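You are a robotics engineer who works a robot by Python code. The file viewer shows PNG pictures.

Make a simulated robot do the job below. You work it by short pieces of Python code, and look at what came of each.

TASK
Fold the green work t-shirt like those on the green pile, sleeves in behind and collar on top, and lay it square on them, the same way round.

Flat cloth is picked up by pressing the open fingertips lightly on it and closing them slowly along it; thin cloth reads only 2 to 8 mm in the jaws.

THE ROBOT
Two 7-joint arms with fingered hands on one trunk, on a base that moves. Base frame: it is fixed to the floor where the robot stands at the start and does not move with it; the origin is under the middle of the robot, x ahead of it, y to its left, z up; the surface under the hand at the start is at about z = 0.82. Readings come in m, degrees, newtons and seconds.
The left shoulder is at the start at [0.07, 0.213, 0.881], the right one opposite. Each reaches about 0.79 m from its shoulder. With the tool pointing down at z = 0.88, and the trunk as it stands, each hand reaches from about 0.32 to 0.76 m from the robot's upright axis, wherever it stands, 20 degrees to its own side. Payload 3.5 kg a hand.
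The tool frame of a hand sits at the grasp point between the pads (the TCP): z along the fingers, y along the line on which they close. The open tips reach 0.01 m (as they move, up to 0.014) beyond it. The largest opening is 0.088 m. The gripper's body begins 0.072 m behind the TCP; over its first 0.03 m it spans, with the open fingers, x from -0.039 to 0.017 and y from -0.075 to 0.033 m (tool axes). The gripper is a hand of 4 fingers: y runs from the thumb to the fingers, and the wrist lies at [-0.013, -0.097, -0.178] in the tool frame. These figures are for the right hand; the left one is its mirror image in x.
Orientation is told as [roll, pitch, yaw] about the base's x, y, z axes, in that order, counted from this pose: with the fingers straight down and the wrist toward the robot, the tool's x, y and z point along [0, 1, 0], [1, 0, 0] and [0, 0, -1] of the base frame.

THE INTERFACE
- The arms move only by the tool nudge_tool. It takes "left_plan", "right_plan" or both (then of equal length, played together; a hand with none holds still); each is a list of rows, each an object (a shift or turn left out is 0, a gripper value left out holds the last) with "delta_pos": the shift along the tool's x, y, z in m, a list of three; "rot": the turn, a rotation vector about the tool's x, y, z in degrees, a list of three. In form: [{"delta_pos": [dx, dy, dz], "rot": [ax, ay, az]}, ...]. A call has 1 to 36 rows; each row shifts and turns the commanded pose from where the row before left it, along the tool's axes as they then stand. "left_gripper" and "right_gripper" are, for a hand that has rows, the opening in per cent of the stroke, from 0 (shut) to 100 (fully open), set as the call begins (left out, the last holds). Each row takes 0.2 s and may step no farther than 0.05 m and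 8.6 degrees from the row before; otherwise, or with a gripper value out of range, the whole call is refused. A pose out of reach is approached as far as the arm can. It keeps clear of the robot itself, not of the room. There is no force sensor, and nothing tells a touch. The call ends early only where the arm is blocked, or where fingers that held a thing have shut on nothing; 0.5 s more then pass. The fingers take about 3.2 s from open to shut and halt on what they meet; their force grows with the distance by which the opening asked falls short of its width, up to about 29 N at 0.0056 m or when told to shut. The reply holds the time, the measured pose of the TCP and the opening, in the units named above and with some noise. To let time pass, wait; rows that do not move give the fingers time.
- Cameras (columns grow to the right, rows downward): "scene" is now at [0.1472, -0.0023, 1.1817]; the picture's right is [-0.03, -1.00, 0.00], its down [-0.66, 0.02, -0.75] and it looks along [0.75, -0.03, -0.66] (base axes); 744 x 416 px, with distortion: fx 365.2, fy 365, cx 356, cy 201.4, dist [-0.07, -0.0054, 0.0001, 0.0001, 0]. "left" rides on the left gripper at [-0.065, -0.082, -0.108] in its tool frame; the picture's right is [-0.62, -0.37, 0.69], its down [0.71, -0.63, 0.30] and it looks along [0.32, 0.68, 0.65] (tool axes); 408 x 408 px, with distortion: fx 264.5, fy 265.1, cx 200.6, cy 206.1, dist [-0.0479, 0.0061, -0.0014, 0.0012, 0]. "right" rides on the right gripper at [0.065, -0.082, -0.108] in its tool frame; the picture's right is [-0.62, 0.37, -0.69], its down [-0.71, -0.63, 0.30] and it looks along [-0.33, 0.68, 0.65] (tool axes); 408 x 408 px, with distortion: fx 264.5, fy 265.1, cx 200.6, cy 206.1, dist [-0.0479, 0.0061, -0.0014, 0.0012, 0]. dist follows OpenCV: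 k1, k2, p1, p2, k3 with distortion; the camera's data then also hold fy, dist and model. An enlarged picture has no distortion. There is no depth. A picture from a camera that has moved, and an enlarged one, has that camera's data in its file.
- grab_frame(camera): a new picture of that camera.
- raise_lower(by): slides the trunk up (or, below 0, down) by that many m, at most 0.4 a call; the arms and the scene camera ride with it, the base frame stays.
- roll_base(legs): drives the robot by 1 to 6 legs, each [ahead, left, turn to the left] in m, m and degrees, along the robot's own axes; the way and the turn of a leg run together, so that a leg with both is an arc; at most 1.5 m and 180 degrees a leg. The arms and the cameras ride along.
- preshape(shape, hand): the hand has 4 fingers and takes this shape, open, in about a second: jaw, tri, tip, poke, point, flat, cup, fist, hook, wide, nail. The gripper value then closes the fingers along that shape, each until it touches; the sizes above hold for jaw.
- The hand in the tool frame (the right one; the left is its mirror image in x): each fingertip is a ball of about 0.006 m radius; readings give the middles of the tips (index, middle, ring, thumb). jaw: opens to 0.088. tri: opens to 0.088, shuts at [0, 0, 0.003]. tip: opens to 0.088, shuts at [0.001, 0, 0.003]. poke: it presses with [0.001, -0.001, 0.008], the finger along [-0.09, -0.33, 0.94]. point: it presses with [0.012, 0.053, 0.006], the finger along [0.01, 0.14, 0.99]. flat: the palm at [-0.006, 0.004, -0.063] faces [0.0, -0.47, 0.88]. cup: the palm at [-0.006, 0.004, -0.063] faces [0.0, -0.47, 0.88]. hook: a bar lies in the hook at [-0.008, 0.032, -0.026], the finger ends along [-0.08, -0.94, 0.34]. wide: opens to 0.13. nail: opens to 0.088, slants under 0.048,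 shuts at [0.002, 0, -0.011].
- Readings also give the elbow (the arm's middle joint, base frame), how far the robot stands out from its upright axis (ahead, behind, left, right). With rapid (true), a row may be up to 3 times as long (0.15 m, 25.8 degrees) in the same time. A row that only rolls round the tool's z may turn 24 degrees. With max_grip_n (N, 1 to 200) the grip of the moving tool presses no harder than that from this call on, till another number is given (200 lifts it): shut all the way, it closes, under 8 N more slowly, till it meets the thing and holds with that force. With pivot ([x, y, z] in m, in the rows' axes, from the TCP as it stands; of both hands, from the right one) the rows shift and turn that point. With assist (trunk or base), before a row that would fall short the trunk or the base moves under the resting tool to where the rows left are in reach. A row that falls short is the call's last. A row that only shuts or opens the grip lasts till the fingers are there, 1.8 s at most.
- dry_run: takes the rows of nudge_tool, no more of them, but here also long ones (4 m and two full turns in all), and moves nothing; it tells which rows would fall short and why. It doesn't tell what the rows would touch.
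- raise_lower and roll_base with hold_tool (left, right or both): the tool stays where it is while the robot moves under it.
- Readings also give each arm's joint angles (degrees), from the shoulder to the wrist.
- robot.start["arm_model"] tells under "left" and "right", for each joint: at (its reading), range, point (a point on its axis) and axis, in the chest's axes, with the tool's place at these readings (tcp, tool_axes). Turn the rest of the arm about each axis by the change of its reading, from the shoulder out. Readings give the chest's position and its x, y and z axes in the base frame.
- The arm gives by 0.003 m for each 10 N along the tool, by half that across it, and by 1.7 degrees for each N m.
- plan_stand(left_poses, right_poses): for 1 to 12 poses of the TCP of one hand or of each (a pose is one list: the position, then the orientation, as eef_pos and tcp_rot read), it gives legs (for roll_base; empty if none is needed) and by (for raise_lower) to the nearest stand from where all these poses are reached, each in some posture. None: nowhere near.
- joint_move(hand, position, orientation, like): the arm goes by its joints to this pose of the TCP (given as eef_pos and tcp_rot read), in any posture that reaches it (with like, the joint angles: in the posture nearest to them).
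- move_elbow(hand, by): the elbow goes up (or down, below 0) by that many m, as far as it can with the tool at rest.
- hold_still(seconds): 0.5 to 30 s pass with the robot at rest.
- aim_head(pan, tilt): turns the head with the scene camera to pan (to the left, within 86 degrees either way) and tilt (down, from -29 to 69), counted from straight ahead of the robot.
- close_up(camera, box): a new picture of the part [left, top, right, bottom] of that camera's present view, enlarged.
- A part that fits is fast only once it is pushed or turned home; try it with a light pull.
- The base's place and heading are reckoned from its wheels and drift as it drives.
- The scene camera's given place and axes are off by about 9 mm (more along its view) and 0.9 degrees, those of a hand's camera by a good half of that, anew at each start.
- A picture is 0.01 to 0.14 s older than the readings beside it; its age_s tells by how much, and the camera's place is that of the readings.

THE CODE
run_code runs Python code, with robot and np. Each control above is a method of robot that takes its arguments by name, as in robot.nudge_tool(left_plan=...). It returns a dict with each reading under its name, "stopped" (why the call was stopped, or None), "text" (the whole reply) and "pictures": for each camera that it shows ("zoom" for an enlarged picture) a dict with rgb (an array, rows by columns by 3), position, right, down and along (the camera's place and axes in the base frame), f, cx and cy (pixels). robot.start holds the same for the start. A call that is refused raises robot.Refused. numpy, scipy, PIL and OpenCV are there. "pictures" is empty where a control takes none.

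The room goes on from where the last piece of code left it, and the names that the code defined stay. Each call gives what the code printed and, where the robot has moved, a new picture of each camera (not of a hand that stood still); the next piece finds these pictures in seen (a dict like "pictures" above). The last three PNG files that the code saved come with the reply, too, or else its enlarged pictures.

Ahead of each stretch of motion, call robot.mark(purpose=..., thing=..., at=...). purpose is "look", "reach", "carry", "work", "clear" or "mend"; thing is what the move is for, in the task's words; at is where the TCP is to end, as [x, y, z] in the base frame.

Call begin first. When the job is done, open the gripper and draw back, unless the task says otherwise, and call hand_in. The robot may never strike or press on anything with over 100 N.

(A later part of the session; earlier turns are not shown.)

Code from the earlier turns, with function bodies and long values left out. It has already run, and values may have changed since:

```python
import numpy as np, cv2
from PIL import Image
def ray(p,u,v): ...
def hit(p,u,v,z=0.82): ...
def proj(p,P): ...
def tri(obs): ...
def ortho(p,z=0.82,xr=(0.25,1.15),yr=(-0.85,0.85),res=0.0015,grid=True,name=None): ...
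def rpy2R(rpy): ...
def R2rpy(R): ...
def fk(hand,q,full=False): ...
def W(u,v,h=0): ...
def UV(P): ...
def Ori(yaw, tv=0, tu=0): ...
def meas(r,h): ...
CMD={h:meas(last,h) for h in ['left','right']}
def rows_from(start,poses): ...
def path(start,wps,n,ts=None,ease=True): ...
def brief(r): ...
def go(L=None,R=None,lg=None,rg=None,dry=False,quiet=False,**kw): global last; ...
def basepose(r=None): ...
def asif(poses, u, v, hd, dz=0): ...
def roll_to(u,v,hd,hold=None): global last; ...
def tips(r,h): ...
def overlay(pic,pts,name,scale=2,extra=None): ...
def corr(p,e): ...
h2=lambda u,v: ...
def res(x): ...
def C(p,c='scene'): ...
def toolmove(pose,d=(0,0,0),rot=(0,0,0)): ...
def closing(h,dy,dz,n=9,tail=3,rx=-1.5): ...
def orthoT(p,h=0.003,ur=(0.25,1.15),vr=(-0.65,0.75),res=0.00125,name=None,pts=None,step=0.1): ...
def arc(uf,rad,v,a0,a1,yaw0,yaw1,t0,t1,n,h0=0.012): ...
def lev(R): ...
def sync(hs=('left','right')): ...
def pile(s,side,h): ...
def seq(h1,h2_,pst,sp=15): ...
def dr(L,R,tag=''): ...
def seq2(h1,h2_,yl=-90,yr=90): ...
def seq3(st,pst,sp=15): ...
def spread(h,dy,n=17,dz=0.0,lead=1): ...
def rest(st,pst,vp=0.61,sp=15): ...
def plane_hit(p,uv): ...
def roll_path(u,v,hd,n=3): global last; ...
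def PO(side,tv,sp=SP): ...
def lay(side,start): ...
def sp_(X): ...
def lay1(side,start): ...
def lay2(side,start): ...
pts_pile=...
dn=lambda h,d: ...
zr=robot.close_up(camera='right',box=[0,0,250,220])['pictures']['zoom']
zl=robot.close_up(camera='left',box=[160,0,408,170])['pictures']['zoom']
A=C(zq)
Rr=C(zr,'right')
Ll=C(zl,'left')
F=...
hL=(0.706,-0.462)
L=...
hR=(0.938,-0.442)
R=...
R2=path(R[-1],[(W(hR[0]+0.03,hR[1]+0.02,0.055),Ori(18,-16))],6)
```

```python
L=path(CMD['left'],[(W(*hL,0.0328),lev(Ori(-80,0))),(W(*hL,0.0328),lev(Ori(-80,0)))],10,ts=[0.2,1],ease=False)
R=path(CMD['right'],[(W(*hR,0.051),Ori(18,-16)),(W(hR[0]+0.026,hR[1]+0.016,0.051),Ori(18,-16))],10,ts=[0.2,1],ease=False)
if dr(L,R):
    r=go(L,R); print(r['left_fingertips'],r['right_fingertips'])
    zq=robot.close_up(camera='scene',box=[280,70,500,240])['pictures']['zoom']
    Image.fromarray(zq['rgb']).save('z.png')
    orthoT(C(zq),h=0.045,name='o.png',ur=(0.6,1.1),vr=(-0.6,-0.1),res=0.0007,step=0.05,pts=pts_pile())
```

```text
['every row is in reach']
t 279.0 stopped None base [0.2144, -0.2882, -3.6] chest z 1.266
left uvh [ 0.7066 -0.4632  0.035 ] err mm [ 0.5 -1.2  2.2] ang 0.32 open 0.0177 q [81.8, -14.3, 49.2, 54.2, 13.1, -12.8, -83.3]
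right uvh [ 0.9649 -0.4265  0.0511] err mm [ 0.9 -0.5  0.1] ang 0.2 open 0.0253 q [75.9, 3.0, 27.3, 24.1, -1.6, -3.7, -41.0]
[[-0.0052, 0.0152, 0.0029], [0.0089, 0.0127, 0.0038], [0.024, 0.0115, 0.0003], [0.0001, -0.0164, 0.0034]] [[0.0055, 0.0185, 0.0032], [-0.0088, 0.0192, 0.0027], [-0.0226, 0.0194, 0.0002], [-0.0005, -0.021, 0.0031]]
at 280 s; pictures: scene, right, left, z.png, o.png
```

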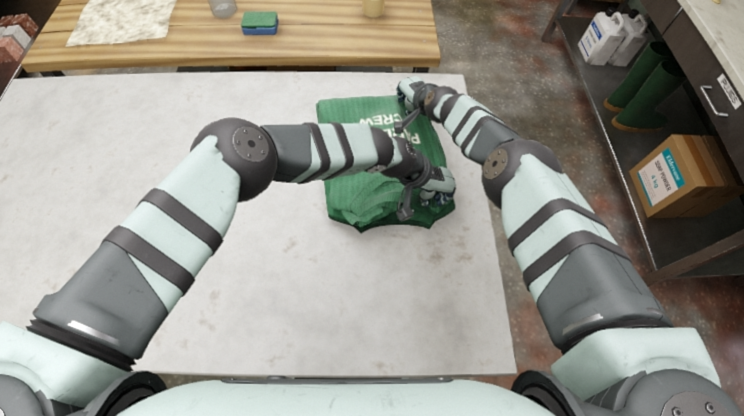

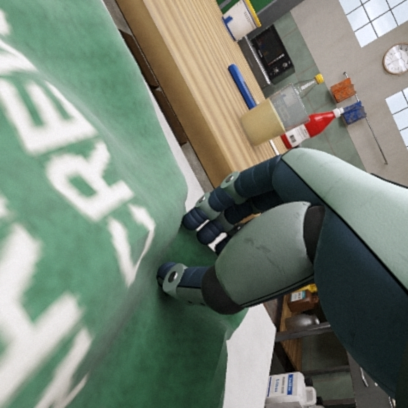

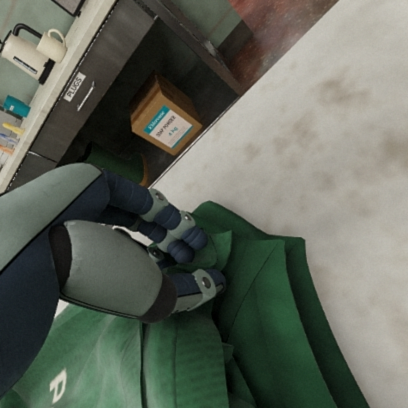

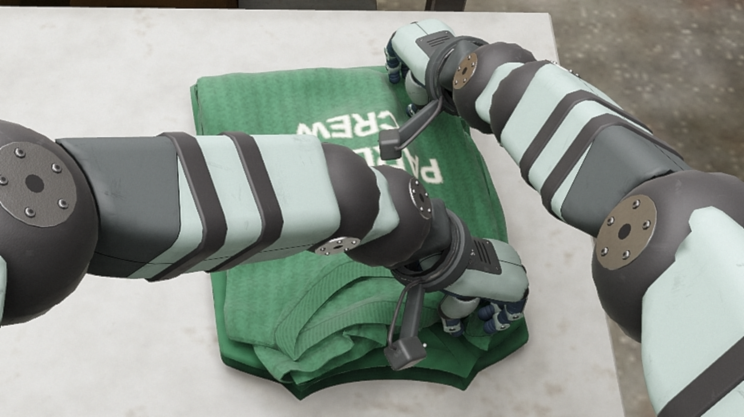

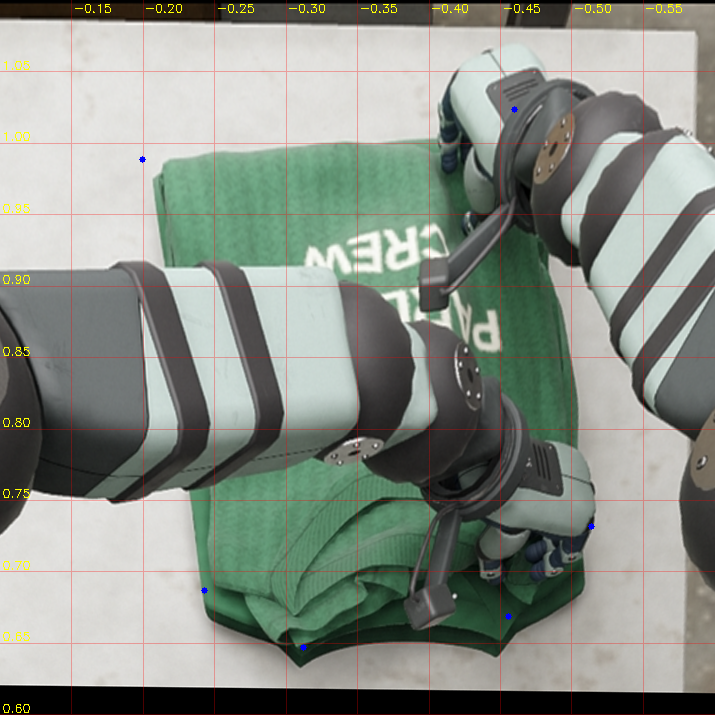

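```python
robot.mark(purpose="clear",thing="folded green work t-shirt on the green pile",at=list(W(0.66,-0.10,0.12)))
sl,sr=CMD['left'],CMD['right']
L=path(sl,[(sl[0]+[0,0,0.012],sl[1]),(sl[0]+[0,0,0.06],sl[1])],7); R=path(sr,[(sr[0]+[0,0,0.02],sr[1]),(sr[0]+[-0.005,0,0.06],sr[1])],7)
r=go(L,R,lg=55,rg=55)
print(r['left_fingertips'])
zq=robot.close_up(camera='scene',box=[280,70,500,240])['pictures']['zoom']
```

```text
t 282.0 stopped None base [0.2144, -0.2882, -3.6] chest z 1.2646
left uvh [ 0.7061 -0.4617  0.0938] err mm [0.1 0.3 1. ] ang 0.25 open 0.0491 q [92.0, -10.9, 52.7, 65.6, 16.3, -11.4, -78.4]
right uvh [ 0.9591 -0.4271  0.1117] err mm [ 0.  -0.8  0.7] ang 0.33 open 0.0479 q [92.6, 9.7, 29.6, 50.3, 2.6, 4.8, -42.9]
[[-0.0047, 0.03, 0.0031], [0.0086, 0.0299, 0.0039], [0.0236, 0.0301, 0.0007], [-0.0004, -0.0314, 0.0031]]
at 282 s; pictures: scene, right, left, 282_zoom.png
```

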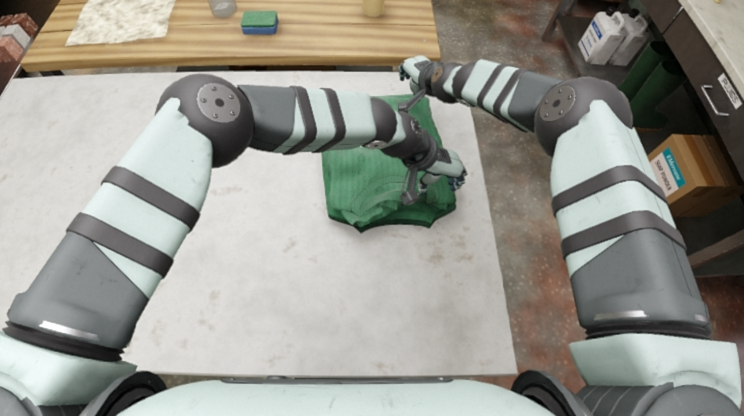

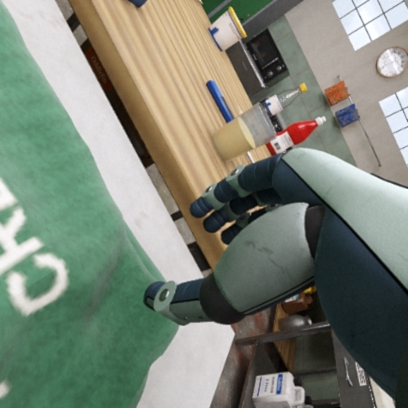

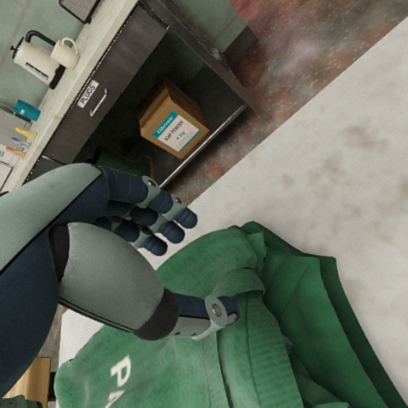

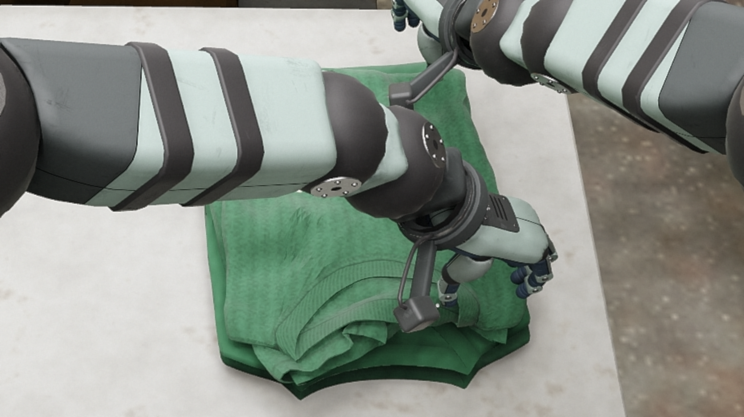

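```python
L=path(CMD['left'],[(W(0.68,-0.28,0.135),Ori(-58,0)),(W(0.66,-0.10,0.12),Ori(-38,0))],15); R=path(CMD['right'],[(W(0.86,-0.54,0.14),Ori(26,-8)),(W(0.69,-0.61,0.13),Ori(36,0))],15)
if dr(L,R):
    r=go(L,R)
    zq=robot.close_up(camera='scene',box=[280,70,500,240])['pictures']['zoom']
    za=robot.close_up(camera='scene',box=[320,150,470,240])['pictures']['zoom']
    Image.fromarray(zq['rgb']).save('z.png'); Image.fromarray(za['rgb']).save('z2.png')
    orthoT(C(zq),h=0.045,name='o.png',ur=(0.6,1.1),vr=(-0.6,-0.1),res=0.0007,step=0.05,pts=pts_pile())
```

```text
['every row is in reach']
t 286.0 stopped None base [0.2144, -0.2882, -3.6] chest z 1.2644
left uvh [ 0.66   -0.0994  0.1205] err mm [0.  0.6 0.5] ang 0.2 open 0.0491 q [110.6, 55.2, 38.4, 124.4, 18.4, 21.0, -75.6]
right uvh [ 0.6898 -0.6105  0.1313] err mm [-0.2 -0.5  1.3] ang 0.22 open 0.0479 q [132.3, 47.6, -5.5, 106.9, -11.7, -6.0, -78.5]
at 286 s; pictures: scene, right, left, z.png, z2.png, o.png
```

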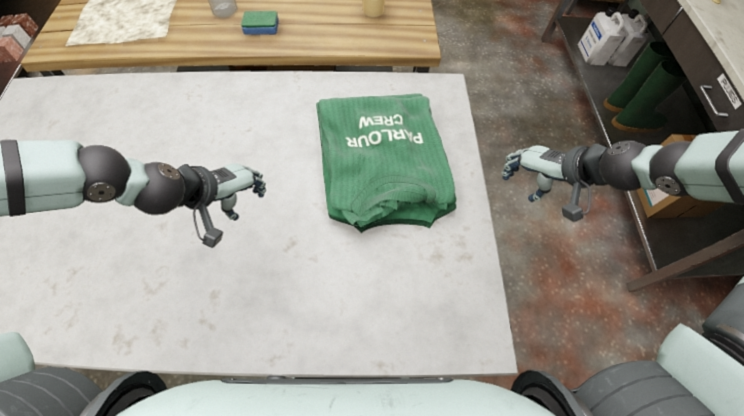

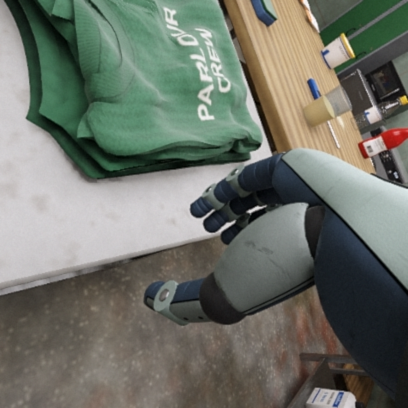

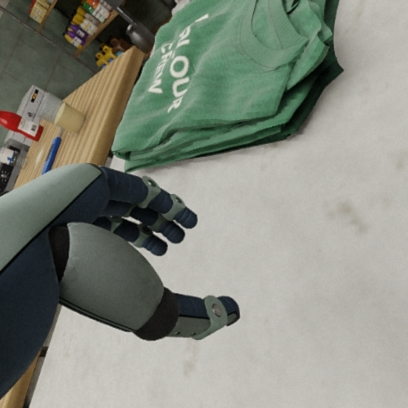

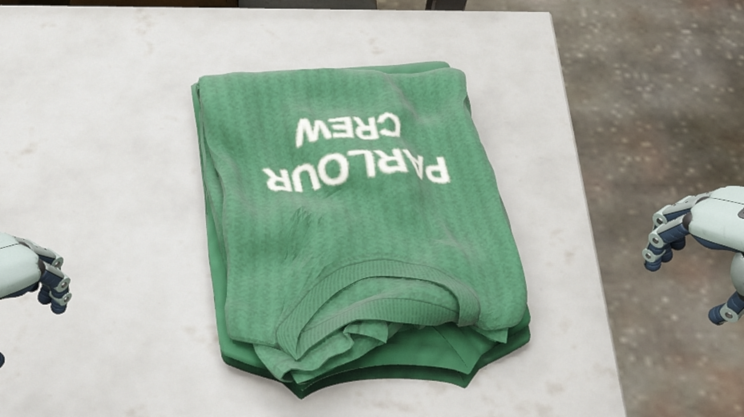

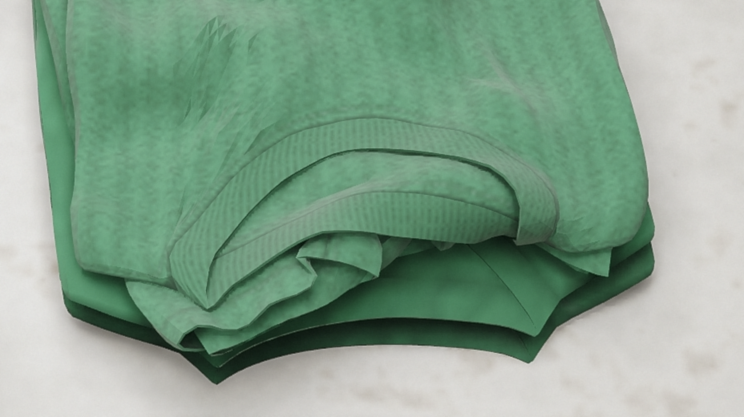

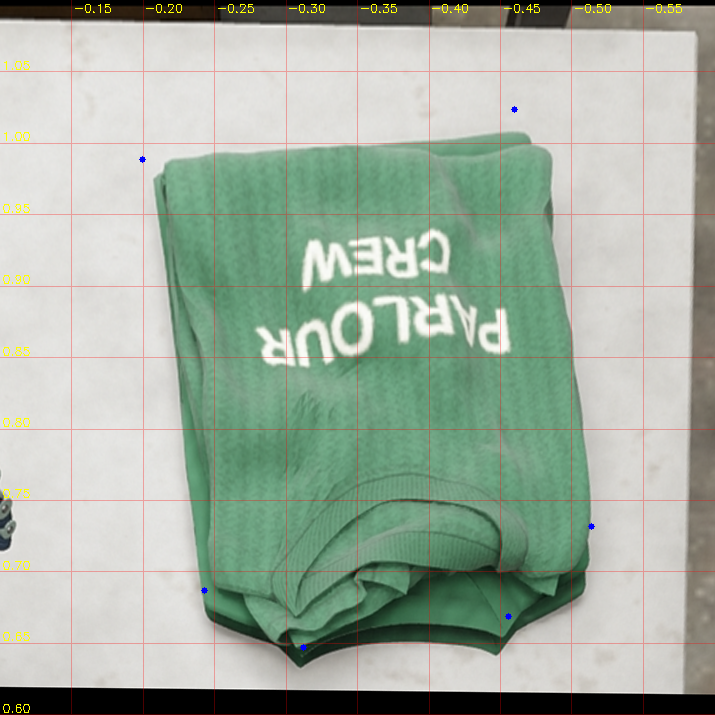

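```python
zr=robot.close_up(camera='right',box=[10,0,280,200])['pictures']['zoom']
zl=robot.close_up(camera='left',box=[100,0,360,190])['pictures']['zoom']
Image.fromarray(cv2.resize(zr['rgb'],None,fx=2,fy=2,interpolation=cv2.INTER_CUBIC)).save('zr.png')
Image.fromarray(cv2.resize(zl['rgb'],None,fx=2,fy=2,interpolation=cv2.INTER_CUBIC)).save('zl.png')
sR_,sL_=C(seen['right'],'right'),C(seen['left'],'left')
A=C(zq)
for n,o in dict(P=[(A,449,183),(sR_,198,120)],R=[(A,266,190),(sL_,172,113)],shL=[(A,226,336),(sL_,272,117)],tipL=[(A,297,359),(sL_,309,42)],hemR=[(A,506,343),(sR_,76,137)],farR=[(A,464,73),(sR_,262,143)]).items():
    X,e=tri(o); print(n,UV(X),np.round(e,4))
```

```text
P [ 0.8521 -0.4557  0.0458] [0.0001 0.0001]
R [ 0.8472 -0.2787  0.0502] [0.0057 0.0057]
shL [ 0.6966 -0.2466  0.0362] [0.0002 0.0002]
tipL [ 0.6653 -0.3074  0.0518] [0.0008 0.0008]
hemR [ 0.6897 -0.4913  0.0331] [0.0008 0.0008]
farR [ 0.9797 -0.4827  0.059 ] [0.0018 0.0018]
at 286 s; pictures: zr.png, zl.png
```

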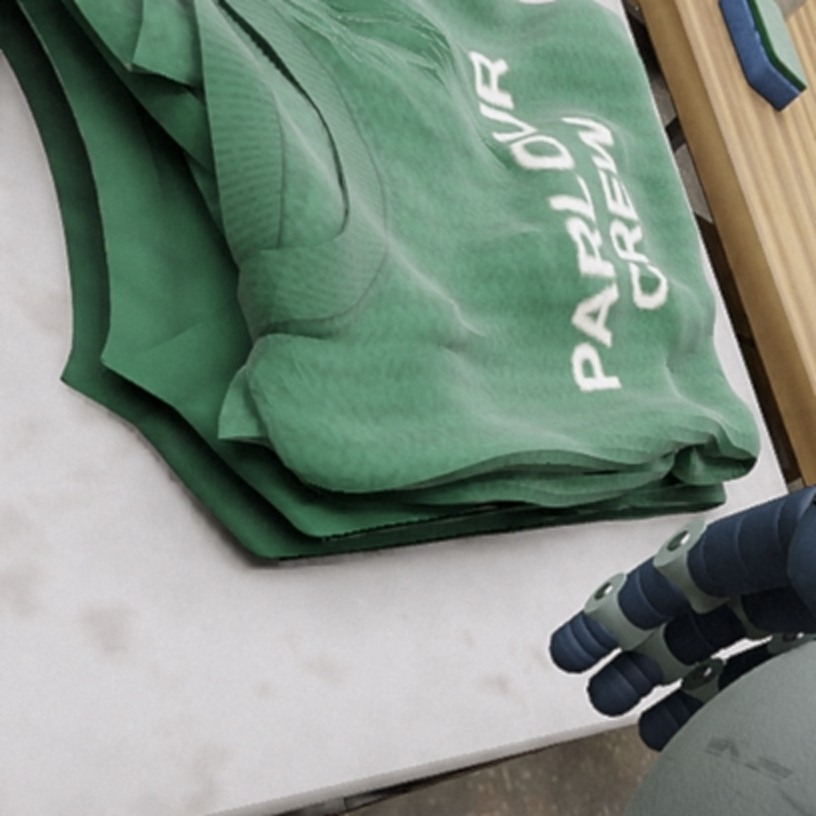

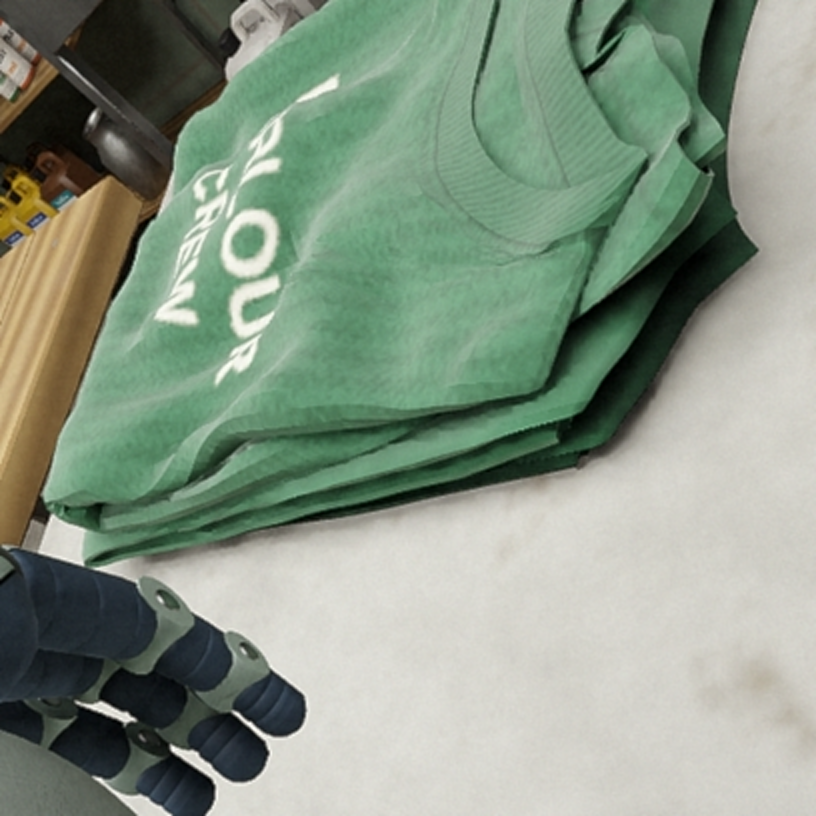

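```python
robot.mark(purpose="clear",thing="folded green work t-shirt on the green pile",at=list(W(0.60,-0.06,0.19)))
L=path(CMD['left'],[(W(0.60,-0.06,0.19),Ori(-38,0))],8); R=path(CMD['right'],[(W(0.61,-0.60,0.21),Ori(36,0))],8)
if dr(L,R):
    r=go(L,R,lg=100,rg=100)
    zq=robot.close_up(camera='scene',box=[280,70,500,240])['pictures']['zoom']
```

```text
['every row is in reach']
t 288.2 stopped None base [0.2144, -0.2882, -3.6] chest z 1.264
left uvh [ 0.6007 -0.0597  0.19  ] err mm [0.7 0.2 0. ] ang 0.17 open 0.0825 q [132.1, 76.9, 37.0, 140.6, 40.5, 15.6, -74.4]
right uvh [ 0.6102 -0.6009  0.2109] err mm [ 0.1 -0.9  0.9] ang 0.22 open 0.0864 q [162.1, 41.6, -28.6, 128.7, -12.9, -6.5, -79.9]
at 288 s; pictures: scene, right, left, 293_zoom.png
```

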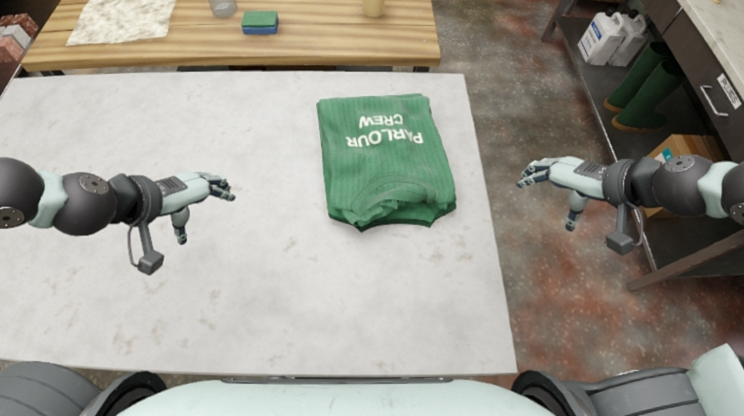

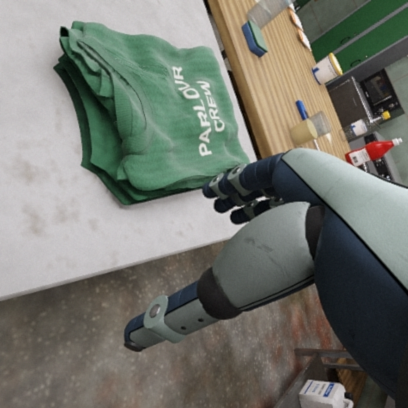

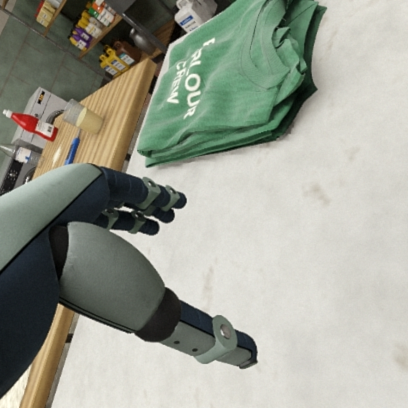

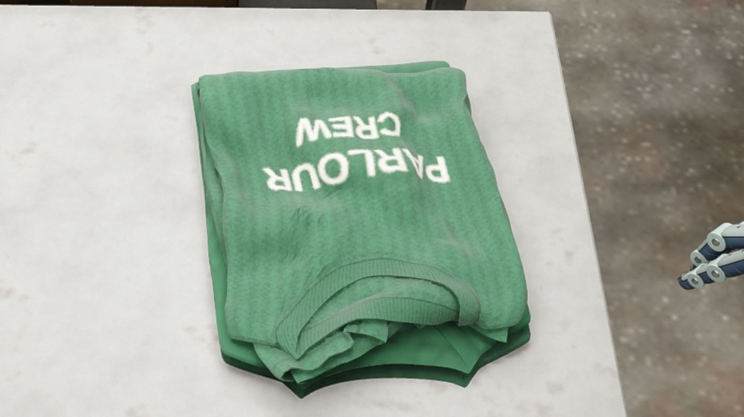

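Request:
hand_in()

```text
Handed in.
```

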